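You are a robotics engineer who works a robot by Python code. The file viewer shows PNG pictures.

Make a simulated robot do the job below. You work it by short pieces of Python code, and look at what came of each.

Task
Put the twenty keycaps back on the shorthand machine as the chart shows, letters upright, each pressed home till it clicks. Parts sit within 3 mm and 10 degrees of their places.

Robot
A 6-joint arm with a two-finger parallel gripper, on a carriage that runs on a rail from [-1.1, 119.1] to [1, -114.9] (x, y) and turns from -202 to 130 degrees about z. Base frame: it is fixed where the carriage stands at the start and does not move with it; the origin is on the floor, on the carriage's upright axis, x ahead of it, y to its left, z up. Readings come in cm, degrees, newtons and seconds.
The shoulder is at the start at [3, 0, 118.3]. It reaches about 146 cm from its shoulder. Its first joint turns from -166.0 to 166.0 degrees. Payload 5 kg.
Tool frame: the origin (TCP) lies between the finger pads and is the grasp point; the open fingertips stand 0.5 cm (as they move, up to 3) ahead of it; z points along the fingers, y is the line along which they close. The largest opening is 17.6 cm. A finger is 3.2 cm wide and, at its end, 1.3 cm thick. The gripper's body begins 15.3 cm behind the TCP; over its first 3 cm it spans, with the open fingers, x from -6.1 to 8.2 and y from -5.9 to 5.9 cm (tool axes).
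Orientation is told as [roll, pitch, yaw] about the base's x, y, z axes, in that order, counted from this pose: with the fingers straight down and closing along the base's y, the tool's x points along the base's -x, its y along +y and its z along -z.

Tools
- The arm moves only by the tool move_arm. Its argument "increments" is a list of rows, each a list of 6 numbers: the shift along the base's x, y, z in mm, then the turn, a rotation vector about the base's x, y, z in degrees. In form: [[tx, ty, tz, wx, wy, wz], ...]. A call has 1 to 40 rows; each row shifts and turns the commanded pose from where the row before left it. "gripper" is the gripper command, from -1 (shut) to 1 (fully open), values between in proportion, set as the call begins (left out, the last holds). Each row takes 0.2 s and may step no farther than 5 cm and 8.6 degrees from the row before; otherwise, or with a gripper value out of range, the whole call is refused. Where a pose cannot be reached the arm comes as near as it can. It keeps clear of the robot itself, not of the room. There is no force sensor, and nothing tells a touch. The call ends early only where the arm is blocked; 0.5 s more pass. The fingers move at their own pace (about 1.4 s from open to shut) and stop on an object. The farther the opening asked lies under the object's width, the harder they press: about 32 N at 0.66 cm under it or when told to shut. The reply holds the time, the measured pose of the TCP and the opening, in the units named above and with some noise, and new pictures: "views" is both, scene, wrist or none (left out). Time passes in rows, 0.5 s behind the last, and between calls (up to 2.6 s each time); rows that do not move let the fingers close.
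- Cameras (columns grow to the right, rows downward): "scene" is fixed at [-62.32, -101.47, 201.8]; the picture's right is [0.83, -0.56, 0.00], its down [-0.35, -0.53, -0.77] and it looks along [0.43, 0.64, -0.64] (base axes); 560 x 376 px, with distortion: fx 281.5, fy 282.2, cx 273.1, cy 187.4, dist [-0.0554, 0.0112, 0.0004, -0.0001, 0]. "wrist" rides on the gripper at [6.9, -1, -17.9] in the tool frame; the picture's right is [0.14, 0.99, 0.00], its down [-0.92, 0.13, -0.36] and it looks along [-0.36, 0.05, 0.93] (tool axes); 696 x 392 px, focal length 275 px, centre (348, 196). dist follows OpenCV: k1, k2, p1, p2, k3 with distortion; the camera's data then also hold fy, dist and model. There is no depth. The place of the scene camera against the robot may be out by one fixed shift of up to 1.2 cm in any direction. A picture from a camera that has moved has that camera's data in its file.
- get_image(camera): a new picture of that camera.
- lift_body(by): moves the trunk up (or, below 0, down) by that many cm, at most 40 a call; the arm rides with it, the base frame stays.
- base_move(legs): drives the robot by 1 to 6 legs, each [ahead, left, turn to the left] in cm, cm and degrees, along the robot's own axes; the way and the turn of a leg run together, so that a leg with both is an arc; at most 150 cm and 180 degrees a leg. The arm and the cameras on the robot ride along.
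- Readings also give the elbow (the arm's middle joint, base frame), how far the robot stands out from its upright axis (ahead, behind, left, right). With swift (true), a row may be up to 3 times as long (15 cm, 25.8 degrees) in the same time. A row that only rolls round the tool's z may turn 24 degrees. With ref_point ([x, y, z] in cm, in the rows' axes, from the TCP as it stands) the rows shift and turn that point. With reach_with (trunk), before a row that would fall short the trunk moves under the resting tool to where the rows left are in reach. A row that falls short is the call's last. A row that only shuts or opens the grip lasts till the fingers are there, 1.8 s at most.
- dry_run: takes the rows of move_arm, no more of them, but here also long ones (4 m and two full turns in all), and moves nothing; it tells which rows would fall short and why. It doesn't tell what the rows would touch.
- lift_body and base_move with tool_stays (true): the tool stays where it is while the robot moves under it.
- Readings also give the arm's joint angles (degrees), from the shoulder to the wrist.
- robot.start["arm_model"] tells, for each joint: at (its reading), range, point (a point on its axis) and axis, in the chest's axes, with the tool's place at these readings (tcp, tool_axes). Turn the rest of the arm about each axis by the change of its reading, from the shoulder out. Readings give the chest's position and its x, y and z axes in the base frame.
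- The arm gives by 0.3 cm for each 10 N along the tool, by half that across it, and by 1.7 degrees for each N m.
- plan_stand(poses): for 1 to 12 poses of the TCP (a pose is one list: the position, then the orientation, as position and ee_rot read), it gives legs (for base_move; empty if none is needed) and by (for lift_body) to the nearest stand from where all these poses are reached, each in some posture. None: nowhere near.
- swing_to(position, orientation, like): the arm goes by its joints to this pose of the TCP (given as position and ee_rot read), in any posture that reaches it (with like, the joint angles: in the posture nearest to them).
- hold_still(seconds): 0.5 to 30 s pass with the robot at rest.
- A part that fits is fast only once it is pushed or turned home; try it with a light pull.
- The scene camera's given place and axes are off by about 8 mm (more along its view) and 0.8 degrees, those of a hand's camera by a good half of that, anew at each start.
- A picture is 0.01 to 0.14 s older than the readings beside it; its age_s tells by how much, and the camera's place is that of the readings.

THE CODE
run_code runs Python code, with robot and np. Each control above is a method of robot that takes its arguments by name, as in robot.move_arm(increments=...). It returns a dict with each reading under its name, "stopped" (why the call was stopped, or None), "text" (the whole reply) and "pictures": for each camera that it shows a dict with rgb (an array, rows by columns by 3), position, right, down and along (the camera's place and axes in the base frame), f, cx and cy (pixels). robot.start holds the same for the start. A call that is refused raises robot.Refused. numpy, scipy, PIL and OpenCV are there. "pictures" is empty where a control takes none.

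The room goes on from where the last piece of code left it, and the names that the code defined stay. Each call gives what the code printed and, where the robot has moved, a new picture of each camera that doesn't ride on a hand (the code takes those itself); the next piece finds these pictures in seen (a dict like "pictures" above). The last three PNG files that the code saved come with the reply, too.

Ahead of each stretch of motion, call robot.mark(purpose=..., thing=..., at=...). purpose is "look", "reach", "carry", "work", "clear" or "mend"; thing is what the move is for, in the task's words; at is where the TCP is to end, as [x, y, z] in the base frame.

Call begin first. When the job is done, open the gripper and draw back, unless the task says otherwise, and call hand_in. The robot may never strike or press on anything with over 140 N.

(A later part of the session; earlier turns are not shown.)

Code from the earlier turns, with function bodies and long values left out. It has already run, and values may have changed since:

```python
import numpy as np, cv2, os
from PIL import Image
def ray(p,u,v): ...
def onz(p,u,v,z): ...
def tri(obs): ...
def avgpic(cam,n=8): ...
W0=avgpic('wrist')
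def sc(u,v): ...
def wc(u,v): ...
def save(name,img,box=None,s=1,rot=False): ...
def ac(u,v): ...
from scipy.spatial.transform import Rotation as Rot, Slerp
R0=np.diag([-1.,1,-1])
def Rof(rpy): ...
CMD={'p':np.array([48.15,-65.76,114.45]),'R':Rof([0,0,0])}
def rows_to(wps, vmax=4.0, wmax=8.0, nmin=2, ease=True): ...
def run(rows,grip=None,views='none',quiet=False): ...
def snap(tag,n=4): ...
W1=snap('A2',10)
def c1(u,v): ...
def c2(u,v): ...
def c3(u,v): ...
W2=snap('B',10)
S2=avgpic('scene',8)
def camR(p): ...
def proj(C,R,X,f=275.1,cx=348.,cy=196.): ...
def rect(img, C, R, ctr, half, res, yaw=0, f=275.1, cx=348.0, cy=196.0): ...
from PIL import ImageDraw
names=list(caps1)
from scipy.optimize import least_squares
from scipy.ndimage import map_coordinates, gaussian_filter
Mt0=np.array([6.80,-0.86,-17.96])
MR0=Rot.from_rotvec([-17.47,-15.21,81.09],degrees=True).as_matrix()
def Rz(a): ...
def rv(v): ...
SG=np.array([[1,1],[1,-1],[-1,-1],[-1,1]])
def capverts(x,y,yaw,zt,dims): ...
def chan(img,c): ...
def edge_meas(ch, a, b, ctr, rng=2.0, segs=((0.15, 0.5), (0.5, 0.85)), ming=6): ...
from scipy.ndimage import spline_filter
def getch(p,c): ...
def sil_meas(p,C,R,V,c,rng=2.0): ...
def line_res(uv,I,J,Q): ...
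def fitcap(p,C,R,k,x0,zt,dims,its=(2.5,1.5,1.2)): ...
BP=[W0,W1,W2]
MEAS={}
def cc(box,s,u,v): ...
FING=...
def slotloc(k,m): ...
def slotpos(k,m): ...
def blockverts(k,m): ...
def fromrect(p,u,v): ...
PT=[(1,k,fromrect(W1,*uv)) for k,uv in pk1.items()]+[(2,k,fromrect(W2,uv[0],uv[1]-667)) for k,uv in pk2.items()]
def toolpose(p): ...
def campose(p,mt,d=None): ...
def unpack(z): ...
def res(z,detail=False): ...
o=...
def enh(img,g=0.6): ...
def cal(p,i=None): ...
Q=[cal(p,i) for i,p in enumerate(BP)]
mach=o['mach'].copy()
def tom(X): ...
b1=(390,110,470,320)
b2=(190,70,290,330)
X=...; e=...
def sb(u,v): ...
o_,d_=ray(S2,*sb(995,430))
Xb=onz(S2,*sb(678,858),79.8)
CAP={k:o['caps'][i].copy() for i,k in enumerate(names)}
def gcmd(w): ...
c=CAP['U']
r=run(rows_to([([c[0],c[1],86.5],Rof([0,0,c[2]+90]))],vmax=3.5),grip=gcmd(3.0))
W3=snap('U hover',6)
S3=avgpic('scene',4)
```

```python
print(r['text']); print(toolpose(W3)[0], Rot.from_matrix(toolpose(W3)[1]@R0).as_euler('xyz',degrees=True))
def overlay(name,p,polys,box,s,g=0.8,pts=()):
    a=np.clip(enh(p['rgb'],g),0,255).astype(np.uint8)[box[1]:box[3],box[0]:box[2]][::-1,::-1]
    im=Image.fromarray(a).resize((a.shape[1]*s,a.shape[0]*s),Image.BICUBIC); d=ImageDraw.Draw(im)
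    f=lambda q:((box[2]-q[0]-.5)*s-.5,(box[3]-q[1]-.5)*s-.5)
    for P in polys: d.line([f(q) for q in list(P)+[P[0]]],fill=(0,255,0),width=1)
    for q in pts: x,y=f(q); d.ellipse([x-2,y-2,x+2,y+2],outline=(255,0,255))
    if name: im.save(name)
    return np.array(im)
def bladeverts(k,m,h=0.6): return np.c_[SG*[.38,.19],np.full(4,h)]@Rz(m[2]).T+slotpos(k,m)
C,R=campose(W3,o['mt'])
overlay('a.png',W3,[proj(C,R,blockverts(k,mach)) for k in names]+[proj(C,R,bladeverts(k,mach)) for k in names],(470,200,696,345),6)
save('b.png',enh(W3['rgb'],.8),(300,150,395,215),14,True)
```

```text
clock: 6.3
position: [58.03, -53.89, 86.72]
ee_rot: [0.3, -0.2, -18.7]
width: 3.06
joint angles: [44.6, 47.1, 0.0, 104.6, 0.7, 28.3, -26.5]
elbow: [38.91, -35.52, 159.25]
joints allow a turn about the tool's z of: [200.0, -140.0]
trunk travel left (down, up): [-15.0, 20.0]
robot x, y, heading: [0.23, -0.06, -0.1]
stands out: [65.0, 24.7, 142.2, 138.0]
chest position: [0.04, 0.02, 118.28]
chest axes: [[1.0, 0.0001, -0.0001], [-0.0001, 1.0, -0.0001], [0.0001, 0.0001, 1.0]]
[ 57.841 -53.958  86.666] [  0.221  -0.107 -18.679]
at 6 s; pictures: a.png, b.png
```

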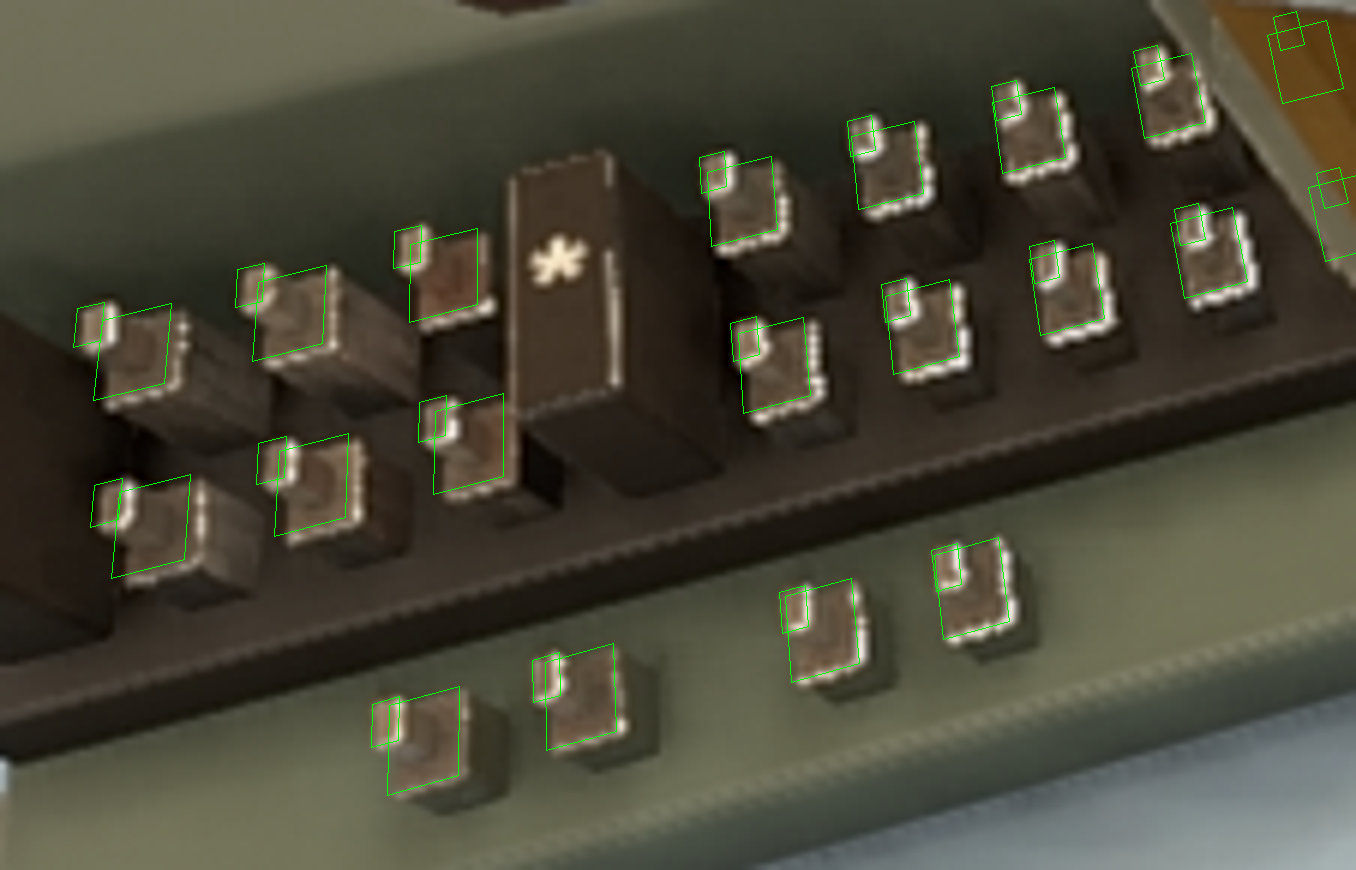

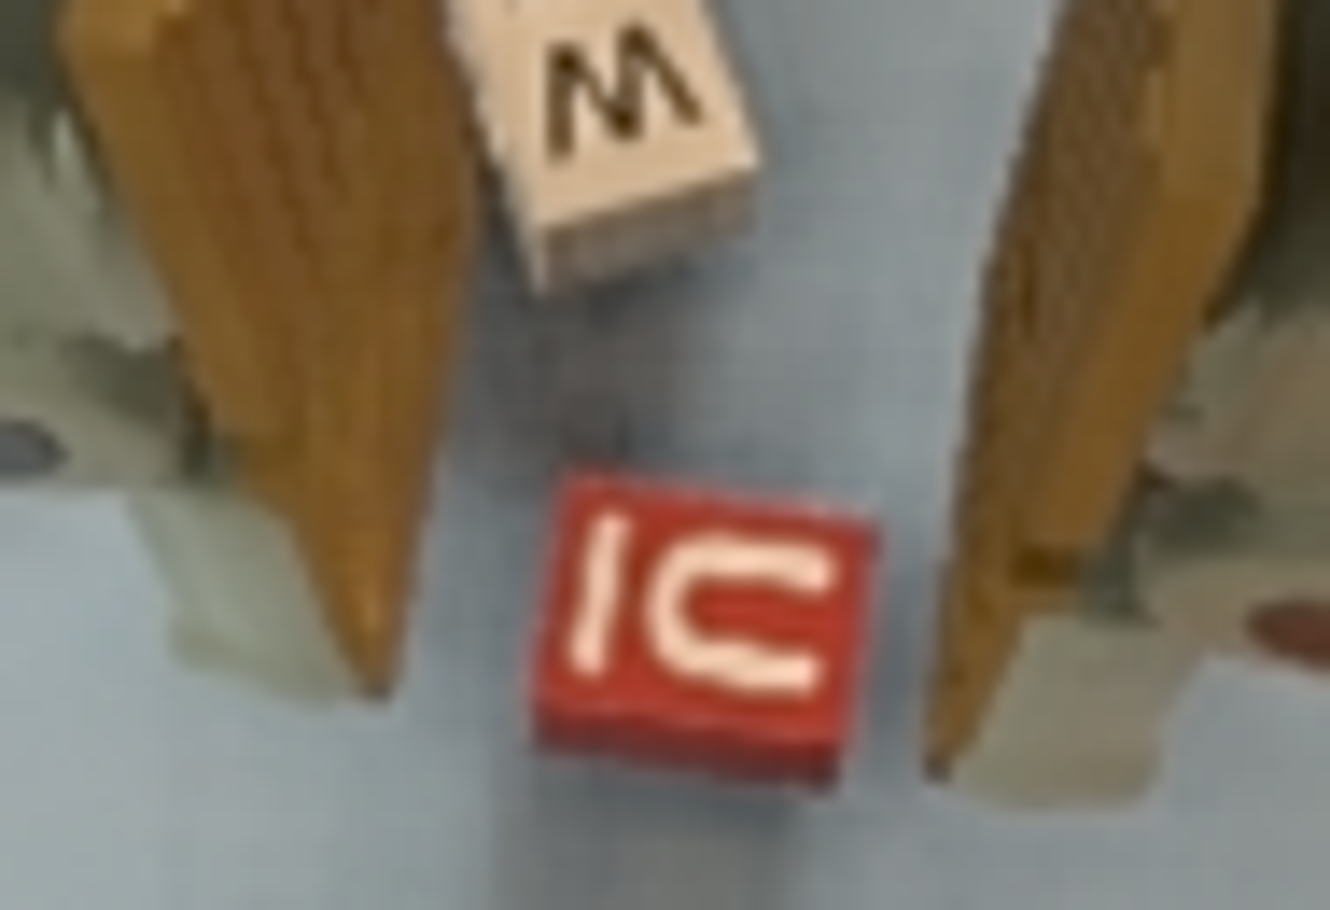

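```python
from scipy.optimize import minimize
def polymask(polys):
    m=np.zeros((392,696),np.uint8)
    for P in polys: cv2.fillPoly(m,[np.array([c3(*q) for q in P]).round().astype(np.int32)],1)
    return m>0
BODY=[(0,0),(1392,0),(1392,200),(1310,195),(1230,224),(1158,205),(1158,183),(208,72),(208,100),(150,100),(60,56),(0,52)]
FL3=[(378,88),(570,106),(610,220),(628,230),(650,255),(675,385),(662,457),(624,452),(618,427),(562,415),(566,372),(512,345),(518,290)]
FR3=[(872,140),(1050,160),(890,335),(888,392),(835,412),(835,450),(770,455),(768,472),(732,470),(738,385),(775,270),(800,262),(828,215)]
MASK3=polymask([BODY,FL3,FR3])
MASKO=polymask([BODY,[(168,72),(332,80),(310,160),(340,155),(490,335),(465,415),(380,380),(298,350),(255,280),(122,230),(165,165)],[(1122,170),(1310,195),(1338,380),(1270,412),(1180,410),(1128,455),(1030,472),(940,488),(938,395),(1015,345),(1120,248),(1145,250)]])
for p in (W0,W1,W2): p['mask']=MASKO
W3['mask']=MASK3
def lum(p):
    if 'L' not in p: p['L']=spline_filter(p['rgb'].astype(np.float64).mean(2),3)
    return p['L']
def patchpts(half=(0.92,0.66),res=0.05):
    a=np.arange(-half[0],half[0]+1e-6,res);b=np.arange(-half[1],half[1]+1e-6,res)
    a-=a.mean();b-=b.mean()
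    A,B=np.meshgrid(a,b,indexing='ij');return np.c_[A.ravel(),B.ravel(),np.zeros(A.size)]
PP=patchpts()
def samp(p,uv): return map_coordinates(lum(p),[uv[:,1],uv[:,0]],order=3,prefilter=False,mode='nearest')
def nrm(v): v=v-v.mean(); return v/(np.linalg.norm(v)+1e-9)
def mktpl(p,C,R,X,yaw,pp=PP): return {'pp':pp,'v':nrm(samp(p,proj(C,R,pp@Rz(yaw).T+X)))}
def visible(p,uv,mask=True):
    if uv[:,0].min()<2 or uv[:,1].min()<2 or uv[:,0].max()>693 or uv[:,1].max()>389: return False
    i=uv.round().astype(int); return not (mask and p['mask'][i[:,1],i[:,0]].any())
def track(p,C,R,X,yaw,T,rng=3,mask=True):
    if ((X-C)@R)[2]<5: return None
    uv=proj(C,R,T['pp']@Rz(yaw).T+X)
    if not visible(p,uv,mask): return None
    g=np.arange(-rng,rng+.1,1.0); best=max(((nrm(samp(p,uv+[a,b]))@T['v'],a,b) for a in g for b in g))
    s=least_squares(lambda d:nrm(samp(p,uv+d))-T['v'],[best[1]+.01,best[2]+.01],diff_step=None)
    ncc=1-s.cost
    if ncc<0.7 or np.abs(s.x).max()>rng+1: return None
    return proj(C,R,X)+s.x,ncc
ZT=float(o['zt'][0])
cams=[campose(p,o['mt'],o['d'][i]) for i,p in enumerate(BP)]
TPL={k:mktpl(W1,*cams[1],np.r_[CAP[k][:2],ZT],CAP[k][2]) for k in names}
STAR=Rz(mach[2])@[0.33,0.02,85.48]+[mach[0],mach[1],0]
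TPL['star']=mktpl(W2,*cams[2],STAR,mach[2],patchpts((.62,.6)))
BP=[W0,W1,W2,W3]; cams.append(campose(W3,o['mt']))
for i,p in enumerate(BP):
    p['trk']={}
    for k in names:
        t=track(p,*cams[i],np.r_[CAP[k][:2],ZT],CAP[k][2],TPL[k])
        if t: p['trk'][k]=t[0]
    t=track(p,*cams[i],STAR,mach[2],TPL['star'])
    if t: p['trk']['star']=t[0]
    print(i,{k:(v-proj(*cams[i],STAR if k=='star' else np.r_[CAP[k][:2],ZT])).round(2).tolist() for k,v in p['trk'].items()})
```

```text
0 {'Pc': [-0.01, -0.28], 'Gb': [0.03, -0.26], 'Bb': [-0.15, -0.24], 'Sb': [-0.04, -0.21], 'Tc': [-0.02, -0.32], 'O': [-0.12, -0.31], 'E': [-0.29, -0.44], 'A': [-0.1, -0.31], 'Tb': [-0.01, -0.46], 'Rb': [-0.13, -0.37], 'Db': [-0.04, -0.29], 'Kc': [-0.03, -0.37], 'Fb': [-0.01, -0.28], 'Rc': [-0.12, -0.36], 'Zb': [-0.08, -0.33], 'Pb': [-0.02, -0.43], 'Wc': [-0.07, -0.49], 'Lb': [-0.08, -0.27], 'Hc': [-0.05, -0.41], 'U': [-0.0, -0.32], 'star': [-0.04, -0.19]}
1 {'Pc': [0.0, 0.0], 'Gb': [0.0, -0.0], 'Bb': [0.0, -0.0], 'Sb': [0.0, 0.0], 'Tc': [0.0, 0.0], 'O': [-0.0, -0.0], 'E': [0.0, -0.0], 'A': [-0.0, 0.0], 'Tb': [0.0, 0.0], 'Rb': [0.0, 0.0], 'Db': [-0.0, 0.0], 'Kc': [-0.0, 0.0], 'Fb': [0.0, 0.0], 'Rc': [0.0, 0.0], 'Zb': [0.0, 0.0], 'Pb': [0.0, 0.0], 'Wc': [0.0, 0.0], 'Lb': [0.0, 0.0], 'Hc': [0.0, 0.0], 'U': [0.0, -0.0], 'star': [-0.15, -0.04]}
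2 {'Pc': [0.23, 0.04], 'Tb': [-0.15, 0.04], 'Rb': [-0.15, -0.0], 'Db': [-0.48, 0.01], 'Kc': [-0.13, -0.09], 'Fb': [-0.15, -0.04], 'Rc': [-0.44, -0.07], 'Zb': [-0.55, -0.1], 'star': [0.0, 0.0]}
3 {'Rb': [-0.93, -1.2], 'Fb': [-1.02, -1.0], 'Rc': [-1.07, -0.91], 'Hc': [-1.13, -0.87], 'U': [-1.19, -0.78], 'star': [-2.29, -1.31]}
at 6 s; pictures: none, as the robot has not moved
```

```python
W0['read']={'position':robot.start['position'],'ee_rot':robot.start['ee_rot']}
def toolprior(p):
    R=camR(p)@MR0.T; Rr=Rof(p['read']['ee_rot'])
    Rm=rv(0.4*Rot.from_matrix(Rr@R.T).as_rotvec(degrees=True))@R
    t1=np.array(p['position'])-Rm@Mt0; t2=np.array(p['read']['position']); t3=p['cmd']+[0,0,0.08]
    return ((t1+t2)/2 if p.get('contact') else (t1+t2+t3)/3),Rm
def campose(p,mt,d=None):
    if 'tp' not in p: p['tp']=toolprior(p)
    t,R=p['tp']
    if d is not None: t=t+d[:3]; R=rv(d[3:])@R
    return t+R@(Mt0+mt[:3]), R@rv(mt[3:])@MR0
bx=(470,200,696,345)
pk3={'Tc':(145,358),'Pc':(300,319),'Hc':(453,282),'Fb':(749,204),'Pb':(895,170),'Lb':(1037,135),'Tb':(1175,101),'Kc':(163,532),'Wc':(322,490),'Rb':(784,369),'Bb':(931,331),'Gb':(1075,295),'Sb':(1217,257),'A':(431,744),'O':(588,699),'E':(827,631),'U':(976,591)}
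PT=[x for x in PT if x[0]<3]+[(3,k,cc(bx,6,*uv)) for k,uv in pk3.items()]
bf=(300,150,395,215)
FING3=[((1,1),cc(bf,14,391,703)),((1,-1),cc(bf,14,920,782))]
C,R=campose(W3,o['mt'])
for k in ['U','Hc','Fb','Rc','Rb','Db']:
    x,m,e=fitcap(W3,C,R,k,CAP[k],ZT,o['dims']); MEAS[3,k]=m; print(k,x-CAP[k],e)
LAY=lambda:[('mt',6),('d',6*len(BP)),('caps',60),('dims',5),('zt',1),('mach',15),('fing',5),('off',40),('star',3)]
def unpack(z):
    o={};i=0
    for n,l in LAY(): o[n]=z[i:i+l];i+=l
    o['d']=o['d'].reshape(-1,6);o['caps']=o['caps'].reshape(-1,3);o['off']=o['off'].reshape(-1,2);return o
def lmk(o,k):
    if k=='star': return o['star']
    i=names.index(k); return np.r_[o['caps'][i,:2]+o['off'][i],o['zt'][0]]
def res(z,detail=False):
    o=unpack(z);out={}
    cams=[campose(p,o['mt'],o['d'][i]) for i,p in enumerate(BP)]
    rr=[]
    for (i,k),m in MEAS.items():
        if len(m)==0: continue
        I,J,Q=[np.array(z) for z in zip(*m)]
        rr.append(line_res(proj(*cams[i],capverts(*o['caps'][names.index(k)],o['zt'][0],o['dims'])),I,J,Q)/0.35)
    out['caps']=np.concatenate(rr)
    out['stem']=np.concatenate([(proj(*cams[i],slotpos(k,o['mach']))-q)/(0.25 if i==2 else 0.45) for i,k,q in PT])
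    out['trk']=np.concatenate([(proj(*cams[i],np.array([lmk(o,k) for k in p['trk']]))-np.array(list(p['trk'].values()))).ravel()/0.1 for i,p in enumerate(BP)])
    fw,fz,fl,fz3,w3=o['fing']; cm=(Mt0+o['mt'][:3],rv(o['mt'][3:])@MR0)
    out['fing']=np.concatenate([(proj(*cm,np.array([s[0]*fw/2,s[1]*8.79,fz-s[2]*fl]))-q)/0.6 for s,q in FING]+[(proj(*cm,np.array([s[0]*fw/2,s[1]*w3/2,fz3]))-q)/0.3 for s,q in FING3])
    out['prior']=np.r_[o['mt']/[.4,.4,.4,.5,.5,.5],(o['d']/[.05,.05,.05,.07,.07,.07]).ravel(),(fw-3.2)/.05,(fz-.5)/.1,(w3-3.03)/.04,(o['mach'][13:]-[1.6,1]),o['off'].ravel()/.05]
    return out if detail else np.concatenate(list(out.values()))
z=np.r_[o['mt'],o['d'].ravel(),np.zeros(6),o['caps'].ravel(),o['dims'],o['zt'],o['mach'],o['fing'],2.9,3.03,np.zeros(40),STAR]
s=least_squares(res,z,loss='soft_l1',f_scale=1.5,x_scale='jac');z=s.x;o=unpack(z)
sd=unpack(np.sqrt(np.diag(np.linalg.inv(s.jac.T@s.jac))))
for k in o:
    if k not in('caps','off'): print(k,o[k], sd[k] if k not in('caps','d') else '')
for k,v in res(z,True).items(): print(k,np.sqrt(np.mean(v**2)))
print(res(z,True)['fing']); print(o['caps'][-1])
```

```text
U [ 0.041 -0.064 -0.596] 0.17014433332987428
Hc [ 0.006 -0.087 -3.528] 0.25129883024925453
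Fb [-0.038 -0.061 -0.206] 0.13991611989047004
Rc [-0.04  -0.037  2.579] 0.5073217315191523
Rb [-0.081 -0.028 -1.774] 0.14208434161373995
Db [-0.088 -0.035  1.062] 0.18531801391576552
mt [ 0.005  0.141 -0.571  0.068  0.106 -0.513] [0.027 0.029 0.115 0.064 0.061 0.085]
d [[ 0.009  0.022  0.028  0.012 -0.016 -0.007]
 [ 0.065 -0.039 -0.028 -0.029 -0.017 -0.046]
 [-0.04  -0.023 -0.014 -0.027  0.052  0.015]
 [-0.024  0.04   0.013  0.026 -0.064  0.041]] 
dims [2.097 1.57  2.022 1.537 1.242] [0.012 0.012 0.016 0.017 0.017]
zt [80.992] [0.131]
mach [ 72.688 -32.882   8.833   2.251   2.998  84.611  84.133  -4.007  82.813   4.045   1.79   -1.774  -4.038   1.6     1.   ] [0.057 0.051 0.102 0.005 0.015 0.132 0.131 0.017 0.134 0.026 0.025 0.023 0.024 1.    1.   ]
fing [3.168 0.526 4.098 2.652 3.018] [0.032 0.101 0.065 0.154 0.029]
star [ 73.025 -32.807  85.432] [0.059 0.052 0.131]
caps 0.7931494335670076
stem 0.37677872265014034
trk 0.514612945546456
fing 0.9546746105040437
prior 0.42892455936572055
[ 1.163 -1.144  0.473 -0.918 -0.689  1.793  0.099  0.768 -1.08  -0.88  -0.875 -0.921  1.736  1.059  1.302  0.381 -0.229 -0.303 -0.704  0.197]
[  58.025  -53.956 -108.679]
at 6 s; pictures: none, as the robot has not moved
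```

```python
def adopt(o):
    global MT,ZT,CAP,LM,mach,DIMS
    MT=o['mt'].copy(); ZT=float(o['zt'][0]); mach=o['mach'].copy(); DIMS=o['dims'].copy()
    CAP={k:o['caps'][i].copy() for i,k in enumerate(names)}
    LM={k:{'X':lmk(o,k).copy(),'yaw':float(yawT[k]),'T':TPL[k]} for k in TPL}
yawT={k:CAP[k][2] for k in names}; yawT['star']=mach[2]
adopt(o)
def locate(p,skip=(),verbose=True,rng=3,sp=None):
    d=np.zeros(6)
    sig=np.array([.06,.06,.06,.08,.08,.08]) if sp is None else np.array(sp)
    C,R=campose(p,MT,d); obs={}
    for k,L in LM.items():
        if k in skip: continue
        t=track(p,C,R,L['X'],L['yaw'],L['T'],rng)
        if t and t[1]>0.8: obs[k]=t[0]
    p['obs']=obs
    X=np.array([LM[k]['X'] for k in obs]).reshape(-1,3);U=np.array(list(obs.values())).reshape(-1,2)
    f=lambda d:np.r_[(proj(*campose(p,MT,d),X)-U).ravel()/0.12,d/sig]
    s=least_squares(f,d,loss='soft_l1',f_scale=2); d=s.x; p['d']=d
    t,R=p['tp']; t=t+d[:3]; R=rv(d[3:])@R; p['t']=t; p['R']=R; p['cam']=campose(p,MT,d)
    sdv=np.sqrt(np.diag(np.linalg.inv(s.jac.T@s.jac)))
    if verbose: print(p['tag'],'n',len(obs),'rms %.2f'%(0.12*np.sqrt(np.mean(s.fun[:-6]**2)) if obs else 0),'tool',t,'-cmd',t-p['cmd'],'rot-cmd',Rot.from_matrix(R@p['cmdR'].T).as_rotvec(degrees=True).round(2),'d',d.round(2),'sd',sdv[:3].round(2))
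    return t,R
for p in BP: locate(p)
t,R=W3['t'],W3['R']
tgt=np.r_[CAP['U'][:2],82.12]
cmd=tgt-(t-CMD['p'])
Rg=Rof([0,0,CAP['U'][2]+90])
robot.mark(purpose='reach',thing='keycap U',at=[float(x) for x in tgt])
rows=rows_to([(cmd+[0,0,0.7],Rg)],vmax=1.6)
rows+=[[0,0,-4,0,0,0],[0,0,-3,0,0,0]]
r=run(rows)
W4=snap('U touch',6); W4['mask']=MASK3; W4['contact']=True
locate(W4,sp=[.08,.08,.12,.1,.1,.1]); print(W4['obs'].keys())
save('b.png',enh(W4['rgb'],.8),(268,110,428,270),8,True)
```

```text
start n 17 rms 0.05 tool [ 48.178 -65.745 114.498] -cmd [0.028 0.015 0.048] rot-cmd [ 0.06 -0.09  0.01] d [ 0.02  0.02  0.02  0.02 -0.02 -0.01] sd [0.03 0.04 0.04]
A2 n 21 rms 0.03 tool [ 72.007 -56.979 100.056] -cmd [0.007 0.021 0.056] rot-cmd [ 0.09  0.25 -0.16] d [ 0.07 -0.04 -0.02 -0.04 -0.01 -0.05] sd [0.02 0.02 0.01]
B n 9 rms 0.02 tool [ 71.95  -35.567  91.034] -cmd [-0.05  -0.067  0.034] rot-cmd [-0.33  0.2  -0.09] d [-0.04 -0.02 -0.01 -0.02  0.04  0.01] sd [0.01 0.01 0.02]
U hover n 6 rms 0.03 tool [ 57.928 -53.885  86.677] -cmd [-0.049  0.038  0.177] rot-cmd [ 0.23 -0.26 -0.19] d [-0.03  0.04  0.02  0.03 -0.05  0.04] sd [0.01 0.01 0.02]
t 7.7 pos [58.13, -53.78, 82.94] cmd [ 58.07 -53.99  81.94] rot [0.1, 0.0, -18.5] w 3.06 stop None
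U touch n 6 rms 0.03 tool [ 58.043 -53.925  82.922] -cmd [-0.031  0.07   0.979] rot-cmd [-0.06 -0.01  0.14] d [ 0.06 -0.06  0.01 -0.05  0.04 -0.06] sd [0.01 0.01 0.02]
dict_keys(['Fb', 'Rc', 'Wc', 'Hc', 'U', 'star'])
at 8 s; pictures: scene, b.png
```

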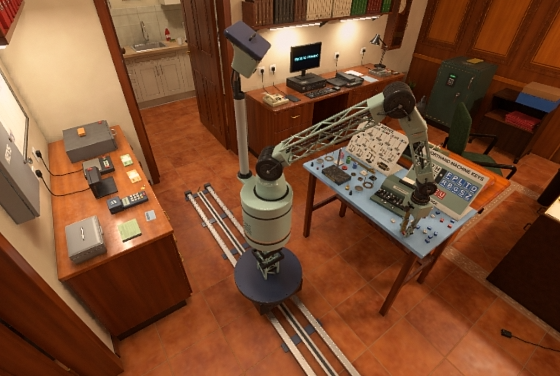

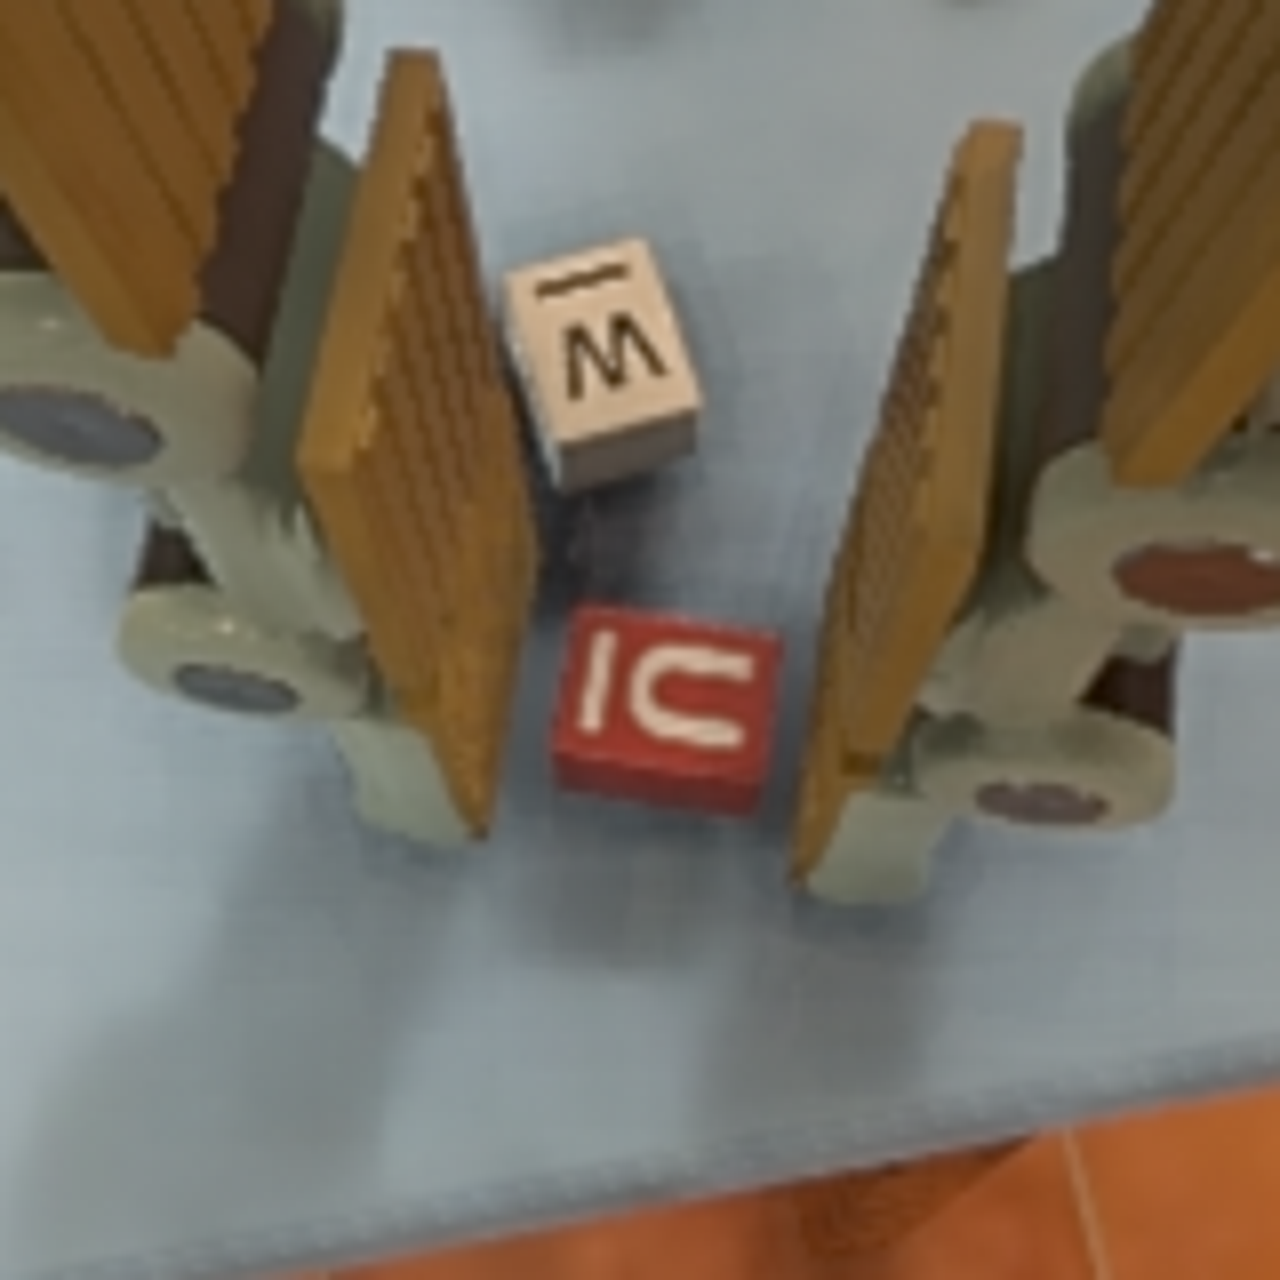

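```python
print(r['text'])
def pic(p):
    C,R=p['cam']; return {'position':C,'right':R[:,0],'down':R[:,1],'along':R[:,2],'f':275.1,'cx':348.,'cy':196.}
b4=(268,110,428,270)
for zz in (79.75,80.0,80.25):
    print(zz,[ (W4['R'].T@(onz(pic(W4),*cc(b4,8,*q),zz)-W4['t'])).round(2) for q in [(540,560),(487,840),(793,886),(922,897),(358,815)]])
x,m,e=fitcap(W4,*W4['cam'],'U',CAP['U'],ZT,DIMS); print(x,e)
print('U in tool',W4['R'].T@(np.r_[x[:2],ZT]-W4['t']))
save('b.png',enh(W4['rgb'],.8),(300,150,395,215),14,True)
print(np.abs(W4['rgb']-W3['rgb']).mean(2)[160:200,360:390].round(0)[::4,::3])
```

```text
clock: 7.7
position: [58.13, -53.78, 82.94]
ee_rot: [0.1, 0.0, -18.5]
width: 3.06
joint angles: [44.4, 50.0, 0.0, 104.3, -0.1, 25.7, -25.8]
elbow: [40.8, -37.07, 156.2]
joints allow a turn about the tool's z of: [200.0, -140.0]
trunk travel left (down, up): [-15.0, 20.0]
robot x, y, heading: [0.23, -0.06, -0.1]
stands out: [65.2, 24.7, 142.2, 138.0]
chest position: [-0.12, 0.13, 118.24]
chest axes: [[1.0, 0.0, 0.0006], [0.0, 1.0, -0.0006], [-0.0006, 0.0006, 1.0]]
79.75 [array([-1.66,  1.54,  3.17]), array([1.43, 1.58, 3.17]), array([ 1.45, -1.55,  3.17]), array([ 1.37, -2.84,  3.17]), array([1.37, 2.92, 3.17])]
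80.0 [array([-1.56,  1.51,  2.92]), array([1.5 , 1.55, 2.92]), array([ 1.51, -1.54,  2.92]), array([ 1.44, -2.82,  2.92]), array([1.43, 2.87, 2.92])]
80.25 [array([-1.46,  1.49,  2.67]), array([1.56, 1.52, 2.67]), array([ 1.57, -1.53,  2.67]), array([ 1.5 , -2.79,  2.67]), array([1.5 , 2.83, 2.67])]
[  57.998  -53.97  -109.329] 0.12184334233012917
U in tool [ 0.029 -0.055  1.931]
[[28. 30. 33. 38. 50. 51. 55. 52. 49. 50.]
 [28. 31. 44. 41. 31. 56. 56. 58. 51. 50.]
 [34. 37. 19.  6. 10. 13. 11. 11. 56. 53.]
 [42. 41. 11.  3.  4.  7. 11. 14. 62. 55.]
 [39. 46.  8.  4.  2.  2.  3.  7. 11. 42.]
 [17. 31.  4.  2.  5.  4.  3.  2. 10.  3.]
 [ 5.  6.  2.  4.  9.  2.  1.  4.  2.  1.]
 [ 3. 11.  4. 13.  3.  4.  2.  6.  1.  8.]
 [19.  7.  2.  6. 10.  4.  2.  0.  2.  1.]
 [22.  4.  4.  4.  8.  5.  6.  0.  2.  3.]]
at 8 s; pictures: b.png
```

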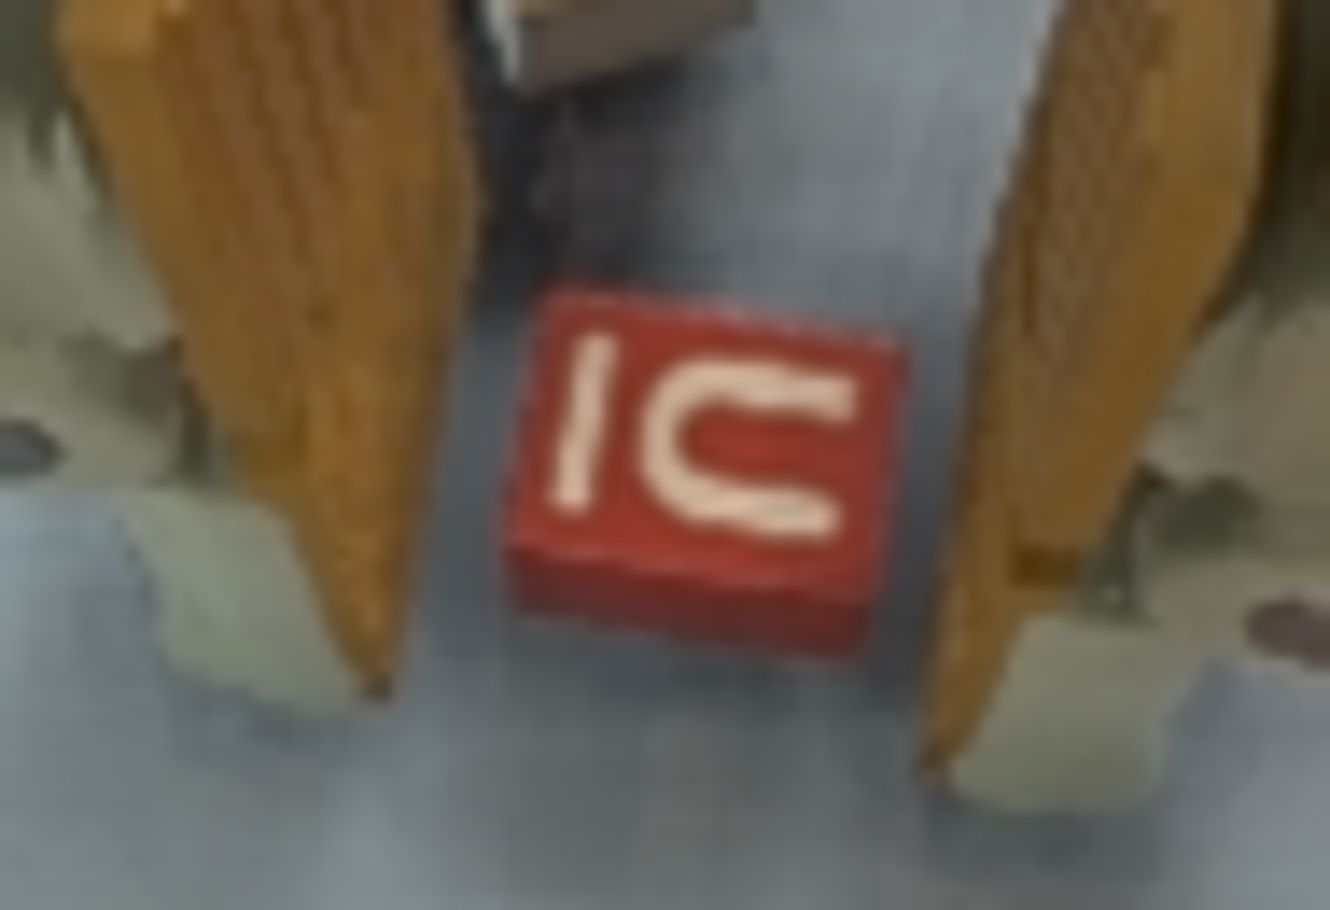

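```python
TIP=3.17
dp=np.r_[57.998-58.043,-53.97+53.925,83.40-CMD['p'][2]]
r=run(rows_to([(CMD['p']+dp,Rof([0,0,-19.1]))],vmax=1.0))
W5=snap('U pregrasp',4); W5['mask']=MASK3; locate(W5)
robot.mark(purpose='reach',thing='keycap U',at=[float(x) for x in W5['t']])
r=run([[0,0,0,0,0,0]],grip=-1)
W6=snap('U grasp',6); W6['mask']=MASK3; locate(W6,skip=['U','Wc'])
save('a.png',enh(W6['rgb'],.8),(268,110,428,270),8,True)
save('b.png',enh(W6['rgb'],.8),(300,150,395,215),14,True)
```

```text
t 8.6 pos [58.0, -53.98, 83.52] cmd [ 58.03 -54.04  83.4 ] rot [-0.1, 0.0, -18.9] w 3.06 stop None
U pregrasp n 5 rms 0.03 tool [ 58.001 -54.014  83.494] -cmd [-0.028  0.026  0.094] rot-cmd [-0.07  0.03  0.08] d [ 0.07 -0.01  0.01  0.02 -0.01 -0.09] sd [0.01 0.01 0.02]
t 9.3 pos [57.99, -53.98, 83.53] cmd [ 58.03 -54.04  83.4 ] rot [-0.1, 0.0, -18.9] w 2.08 stop None
U grasp n 4 rms 0.02 tool [ 57.984 -54.011  83.497] -cmd [-0.045  0.028  0.097] rot-cmd [-0.06  0.05  0.08] d [ 0.05 -0.01  0.01  0.03  0.01 -0.09] sd [0.01 0.01 0.02]
at 9 s; pictures: scene, a.png, b.png
```

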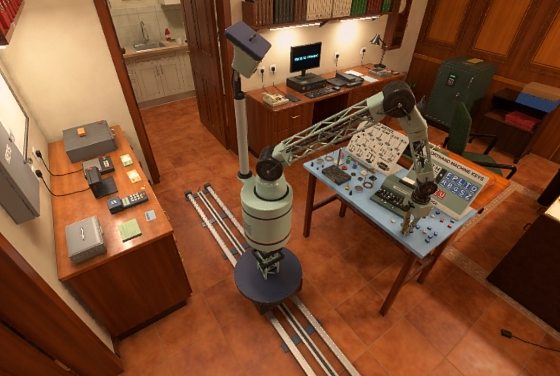

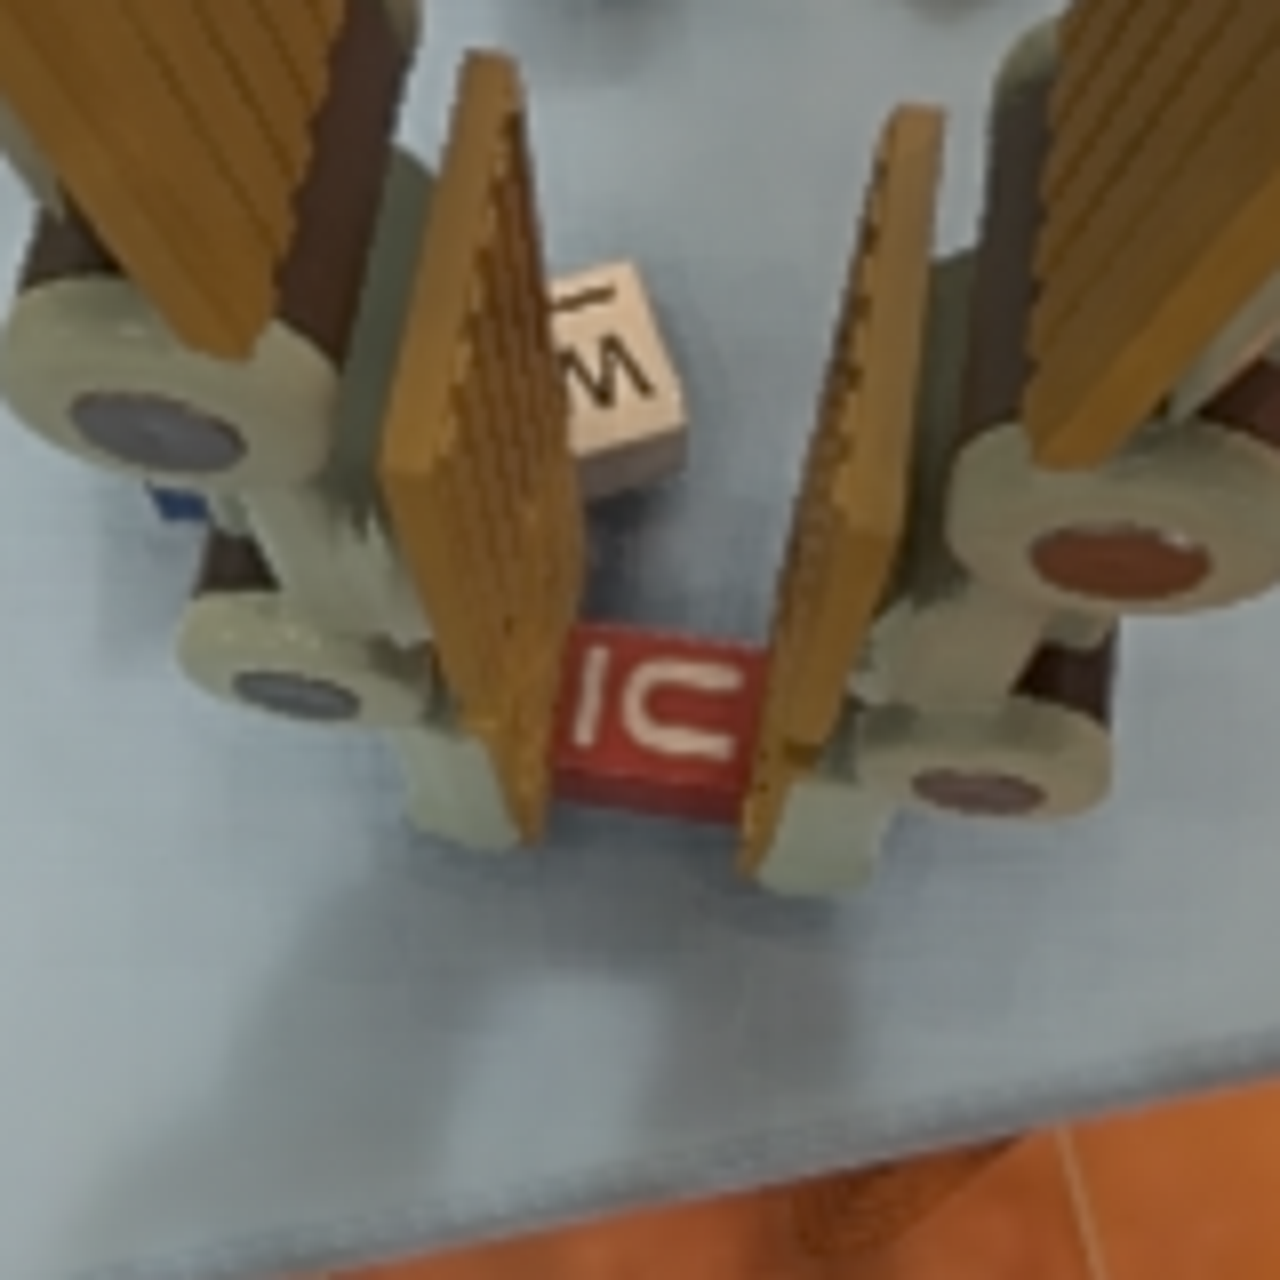

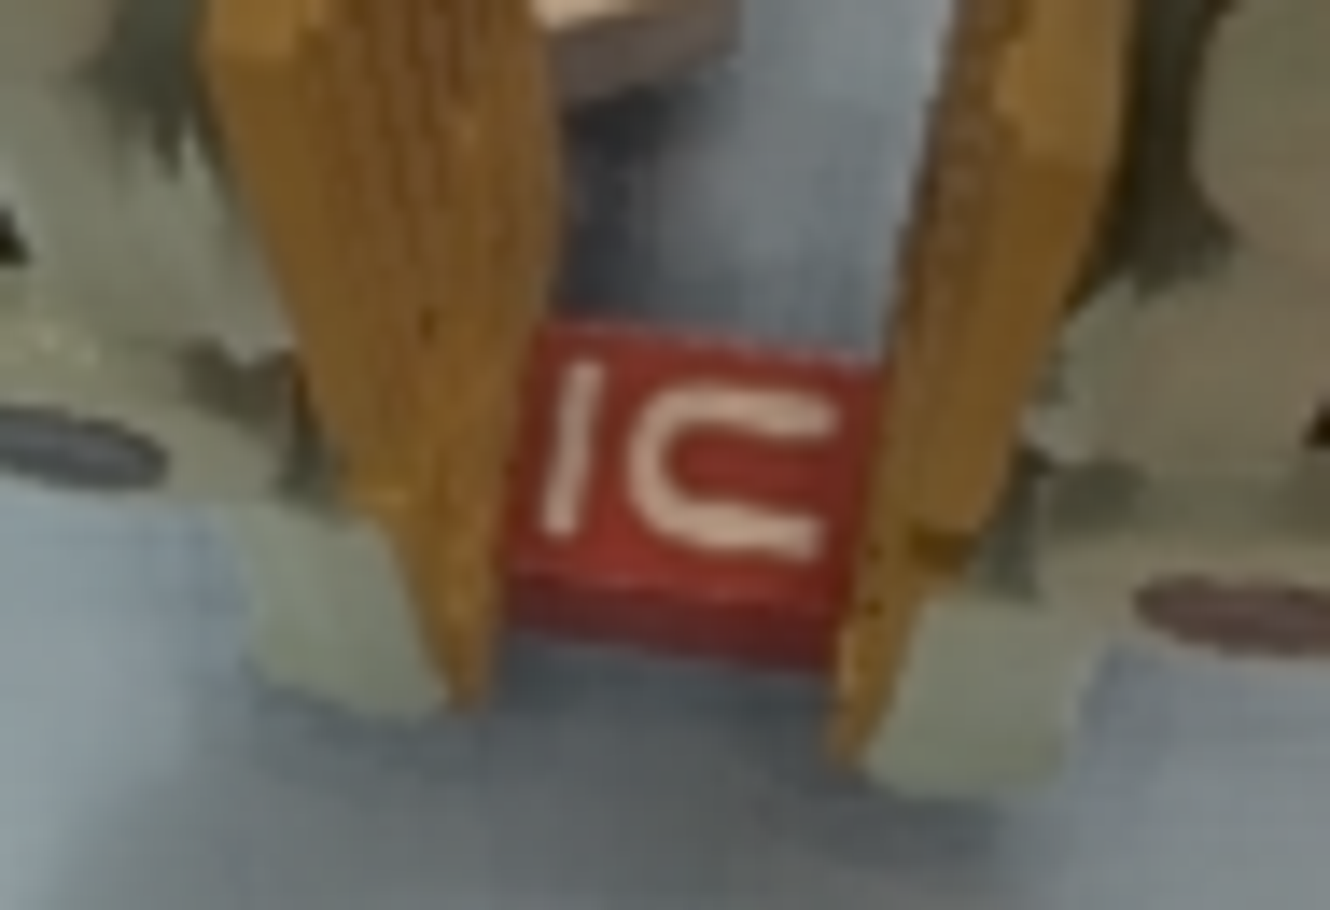

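```python
def camtool(): return Mt0+MT[:3], rv(MT[3:])@MR0
def tpic():
    C,R=camtool(); return {'position':C,'right':R[:,0],'down':R[:,1],'along':R[:,2],'f':275.1,'cx':348.,'cy':196.}
def onx(q,x):
    a,d=ray(tpic(),*q); return a+d*(x-a[0])/d[0]
for n,q in [('disc L',(297,695)),('disc R',(977,791)),('knuckle out L',(180,640)),('knuckle out R',(1112,770)),('disc2 L',(157,432)),('disc2 R',(1120,562)),('k2 out L',(3,370)),('tip out L',(412,825)),('tip out R',(868,885)),('distal top out L',(400,725)),('distal top out R',(892,822))]:
    print(n,[onx(cc(b4,8,*q),x).round(2) for x in (1.45,1.7)])
FL2=[(405,88),(597,108),(632,225),(645,232),(668,255),(684,390),(673,457),(636,453),(632,428),(577,417),(581,374),(533,348),(538,290)]
FR2=[(845,138),(1025,158),(868,333),(866,388),(820,410),(820,448),(757,453),(755,470),(719,468),(727,385),(755,266),(780,258),(806,212)]
MASK2=polymask([BODY,FL2,FR2]); W6['mask']=MASK2
def fit3(p,C,R,T,X,yaw,Rp=None,rng=2):
    # align a top patch in 3 dof (x,y,yaw) on the plane z=X[2]
    f=lambda d:nrm(samp(p,proj(C,R,T['pp']@Rz(yaw+d[2]*30).T+X+[d[0],d[1],0])))-T['v']
    g=np.arange(-rng,rng+.1)*0.08
    b=min(((np.sum(f([a,c,0])**2),a,c) for a in g for c in g))
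    s=least_squares(f,[b[1]+1e-3,b[2]+1e-3,1e-3])
    return X+[s.x[0],s.x[1],0],yaw+s.x[2]*30,1-s.cost
def retemplate(k,ps):
    # centre a sharp template of the cap by its outline in the stills ps
    fits=[]
    for p in ps:
        x,m,e=fitcap(p,*p['cam'],k,CAP[k],ZT,DIMS,(1.5,1.2,1.0)); fits.append(x)
    x=np.mean(fits,0); print(k,'outline fits',np.array(fits)-CAP[k])
    return x
x=retemplate('U',[W3,W4,W5])
CAP['U']=x; HT={'U':mktpl(W5,*W5['cam'],np.r_[x[:2],ZT],x[2])}
def inhand(p,k,zc,x0=0,yaw=-90):
    # cap pose in a level frame fixed to the tool (the tool at yaw 0): returns tool-frame centre and yaw
    C,R=camtool(); C=R0@C; R=R0@R
    X,y,ncc=fit3(p,C,R,HT[k],np.array([-x0,0,-zc]),yaw,rng=3)
    print('in hand',k,R0@X,'yaw %.2f ncc %.3f'%(y,ncc)); return R0@X,y
for p in (W4,W5,W6):
    print(p['R'].T@(np.r_[x[:2],ZT]-p['t'])); inhand(p,'U',(p['R'].T@(np.r_[x[:2],ZT]-p['t']))[2])
```

```text
disc L [array([ 1.45,  2.94, -0.93]), array([ 1.7 ,  2.76, -1.76])]
disc R [array([ 1.45, -2.8 , -0.95]), array([ 1.7 , -2.7 , -1.77])]
knuckle out L [array([ 1.45,  3.74, -1.97]), array([ 1.7 ,  3.53, -2.75])]
knuckle out R [array([ 1.45, -3.7 , -2.01]), array([ 1.7 , -3.56, -2.78])]
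disc2 L [array([ 1.45,  3.08, -6.08]), array([ 1.7 ,  2.9 , -6.66])]
disc2 R [array([ 1.45, -2.92, -6.09]), array([ 1.7 , -2.82, -6.67])]
k2 out L [array([ 1.45,  3.89, -6.69]), array([ 1.7 ,  3.68, -7.25])]
tip out L [array([1.45, 2.32, 2.94]), array([1.7 , 2.18, 1.94])]
tip out R [array([ 1.45, -2.26,  2.7 ]), array([ 1.7 , -2.18,  1.71])]
distal top out L [array([ 1.45,  2.1 , -0.49]), array([ 1.7 ,  1.97, -1.33])]
distal top out R [array([ 1.45, -2.23,  0.34]), array([ 1.7 , -2.16, -0.54])]
U outline fits [[ 0.001 -0.007 -0.276]
 [-0.027 -0.013 -0.65 ]
 [-0.018 -0.007 -1.   ]]
[ 0.019 -0.047  1.931]
in hand U [ 0.02  -0.044  1.931] yaw -91.02 ncc 0.990
[0.007 0.051 2.503]
in hand U [0.007 0.051 2.503] yaw -90.32 ncc 1.000
[-0.011  0.055  2.505]
in hand U [-0.018  0.036  2.505] yaw -90.01 ncc 0.968
at 9 s; pictures: none, as the robot has not moved
```

```python
YAW=[-19.1]   # unwrapped commanded yaw
CH=1.24; BLADE=0.62
ontable=set(names)-{'U'}; mounted={}
def arc(p1,yaw1,h0,h1,tilt1=None,r0=0.12,r1=0.92):
    p0=CMD['p'].copy(); p1=np.array(p1,float); y0=YAW[0]
    T0=Rot.from_matrix(CMD['R']@Rof([0,0,y0]).T); T1=Rot.identity() if tilt1 is None else Rot.from_rotvec(tilt1,degrees=True)
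    u=np.linspace(0,1,81)[1:]; wps=[]
    # quintic Bezier with upright ends
    B=[p0,p0+[0,0,h0*0.7],p0+[0,0,h0],p1+[0,0,h1],p1+[0,0,h1*0.7],p1]
    from math import comb
    for s in u:
        P=sum(comb(5,i)*s**i*(1-s)**(5-i)*B[i] for i in range(6))
        a=np.clip((s-r0)/(r1-r0),0,1); a=0.5*a+0.5*a*a*(3-2*a)
        T=Rot.from_rotvec(T0.as_rotvec()*(1-a)+T1.as_rotvec()*a).as_matrix()
        wps.append((P,T@Rof([0,0,y0+a*(yaw1-y0)])))
    return wps
def boxpts(x,y,z,n=(3,2,4)):
    return np.array([[a,b,c] for a in np.linspace(*x,n[0]) for b in np.linspace(*y,n[1]) for c in np.linspace(*z,n[2])])
def handpts(w,held=None):
    P=[]
    for s in (1,-1):
        P+=[boxpts((-1.6,1.6),(s*w/2,s*(w/2+1.28)),(-0.3,3.12),(9,4,5)),boxpts((-1.8,1.8),(s*w/2,s*(w/2+2.8)),(-8,-0.3),(3,3,5)),boxpts((-2,2),(s*3,s*6.5),(-15.3,-8),(2,2,3))]
    P.append(boxpts((-6.1,10),(-6,6),(-22,-15.3),(3,3,2)))
    if held is not None: P.append(boxpts((held[0]-.8,held[0]+.8),(-1.05,1.05),(held[2],held[2]+CH),(5,5,2)))
    return np.vstack(P)
def sdbox(P,c,half,yaw):
    q=np.abs((P-c)@Rz(yaw))-half
    return np.linalg.norm(np.maximum(q,0),axis=-1)+np.minimum(q.max(-1),0)
def clearance(P,skip=()):
    d={}
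    M=(P-[mach[0],mach[1],0])@Rz(mach[2])
    mb=lambda c,h: sdbox(M,np.array(c),np.array(h),0).min()
    d['table']=(P[:,2]-(ZT-CH)).min()
    d['base']=mb([5.5,0,80.5],[12.9,13.8,0.9]); d['plate']=mb([0.2,0,82],[3.4,13.1,0.9])
    d['star']=mb([0.15,0,84],[2.65,.8,1.47]); d['S']=mb([0.15,9.0,84],[2.65,.8,1.47])
    pl=np.stack([(3.5+(M[:,2]-83)*0.24-M[:,0])*0.97,(M[:,2]-86.1-(M[:,0]-4.26)*0.89)*0.746,M[:,2]-89.6,np.abs(M[:,1]+1.0)-12.2,M[:,0]-19])
    d['hood']=pl.max(0).min(); d['roller']=mb([13.5,-2,91],[4,6,3])
    d['chart']=np.where(P[:,2]<110,(93.0+(P[:,2]-79.8)*0.42-P[:,0])*0.92,99).min()
    for k in names:
        if k in skip: continue
        s=slotloc(k,mach)
        if k in mounted: d['m'+k]=mb(s+[0,0,CH/2],[1.05,.8,CH/2])
        else: d['s'+k]=min(mb(s+[0,0,-1],[.8,.5,1]),mb(s+[0,0,BLADE/2],[.4,.2,BLADE/2]))
        if k in ontable: d['c'+k]=sdbox(P,np.r_[CAP[k][:2],ZT-CH/2],np.array([1.05,.8,CH/2]),CAP[k][2]).min()
    return d
def checkrows(rows,w,held=None,skip=(),off=(0,0,0.1),show=5):
    H=handpts(w,held); p=CMD['p']+off; R=CMD['R']; best={}
    for i,q in enumerate(rows):
        for a in (0.33,0.67,1):
            pp=p+a*np.array(q[:3])/10; RR=rv(a*np.array(q[3:]))@R
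            for k,v in clearance(H@RR.T+pp,skip).items():
                if v<best.get(k,(99,))[0]: best[k]=(round(float(v),2),i)
        p,R=pp,RR
    b=sorted(best.items(),key=lambda x:x[1][0])[:show]; print(len(rows),'rows; nearest',b); return b[0][1][0]
hold=np.array([-0.018,0.036,2.505])
def toolfor(k,hold,yaw,above):
    # tool position that puts the held cap's underside 'above' over its block top
    return slotpos(k,mach)+[0,0,CH+above]-Rof([0,0,yaw])@hold
yp=mach[2]+90
tp=toolfor('U',hold,yp,BLADE+0.9)
rows=rows_to(arc(tp-[0,0,0.1],yp,7,3.5),vmax=3.5)
print(tp); checkrows(rows,2.08,hold)
print(robot.dry_run(increments=rows)['text'])
```

```text
[ 67.904 -37.73   88.078]
17 rows; nearest [('table', (0.57, 0)), ('cWc', (0.84, 0)), ('sU', (0.9, 16)), ('sBb', (1.19, 16)), ('sRb', (1.19, 16))]
every row is in reach
at 9 s; pictures: scene
```

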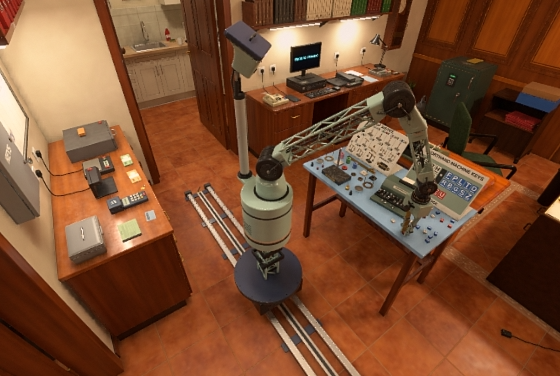

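```python
robot.mark(purpose='carry',thing='keycap U',at=[float(v) for v in toolfor('U',hold,yp,0)])
r=run(rows); YAW[0]=yp; del LM['U']
W7=snap('U over stem',6); W7['mask']=MASK2
locate(W7,rng=5); print(W7['obs'].keys())
inhand(W7,'U',2.505)
save('a.png',W7['rgb'],None,2,True)
overlay('b.png',W7,[proj(*W7['cam'],blockverts(k,mach)) for k in names]+[proj(*W7['cam'],bladeverts(k,mach)) for k in names],(225,60,425,260),6)
```

```text
t 13.2 pos [67.97, -37.61, 88.11] cmd [ 67.9  -37.73  87.98] rot [-0.2, -0.3, 98.6] w 2.08 stop None
U over stem n 2 rms 0.02 tool [ 68.055 -37.816  88.083] -cmd [ 0.151 -0.086  0.104] rot-cmd [ 0.24 -0.15 -0.18] d [ 0.07 -0.1  -0.01 -0.01 -0.01  0.05] sd [0.02 0.02 0.04]
dict_keys(['Pb', 'Hc'])
in hand U [-0.011  0.028  2.505] yaw -89.31 ncc 0.926
at 13 s; pictures: scene, a.png, b.png
```

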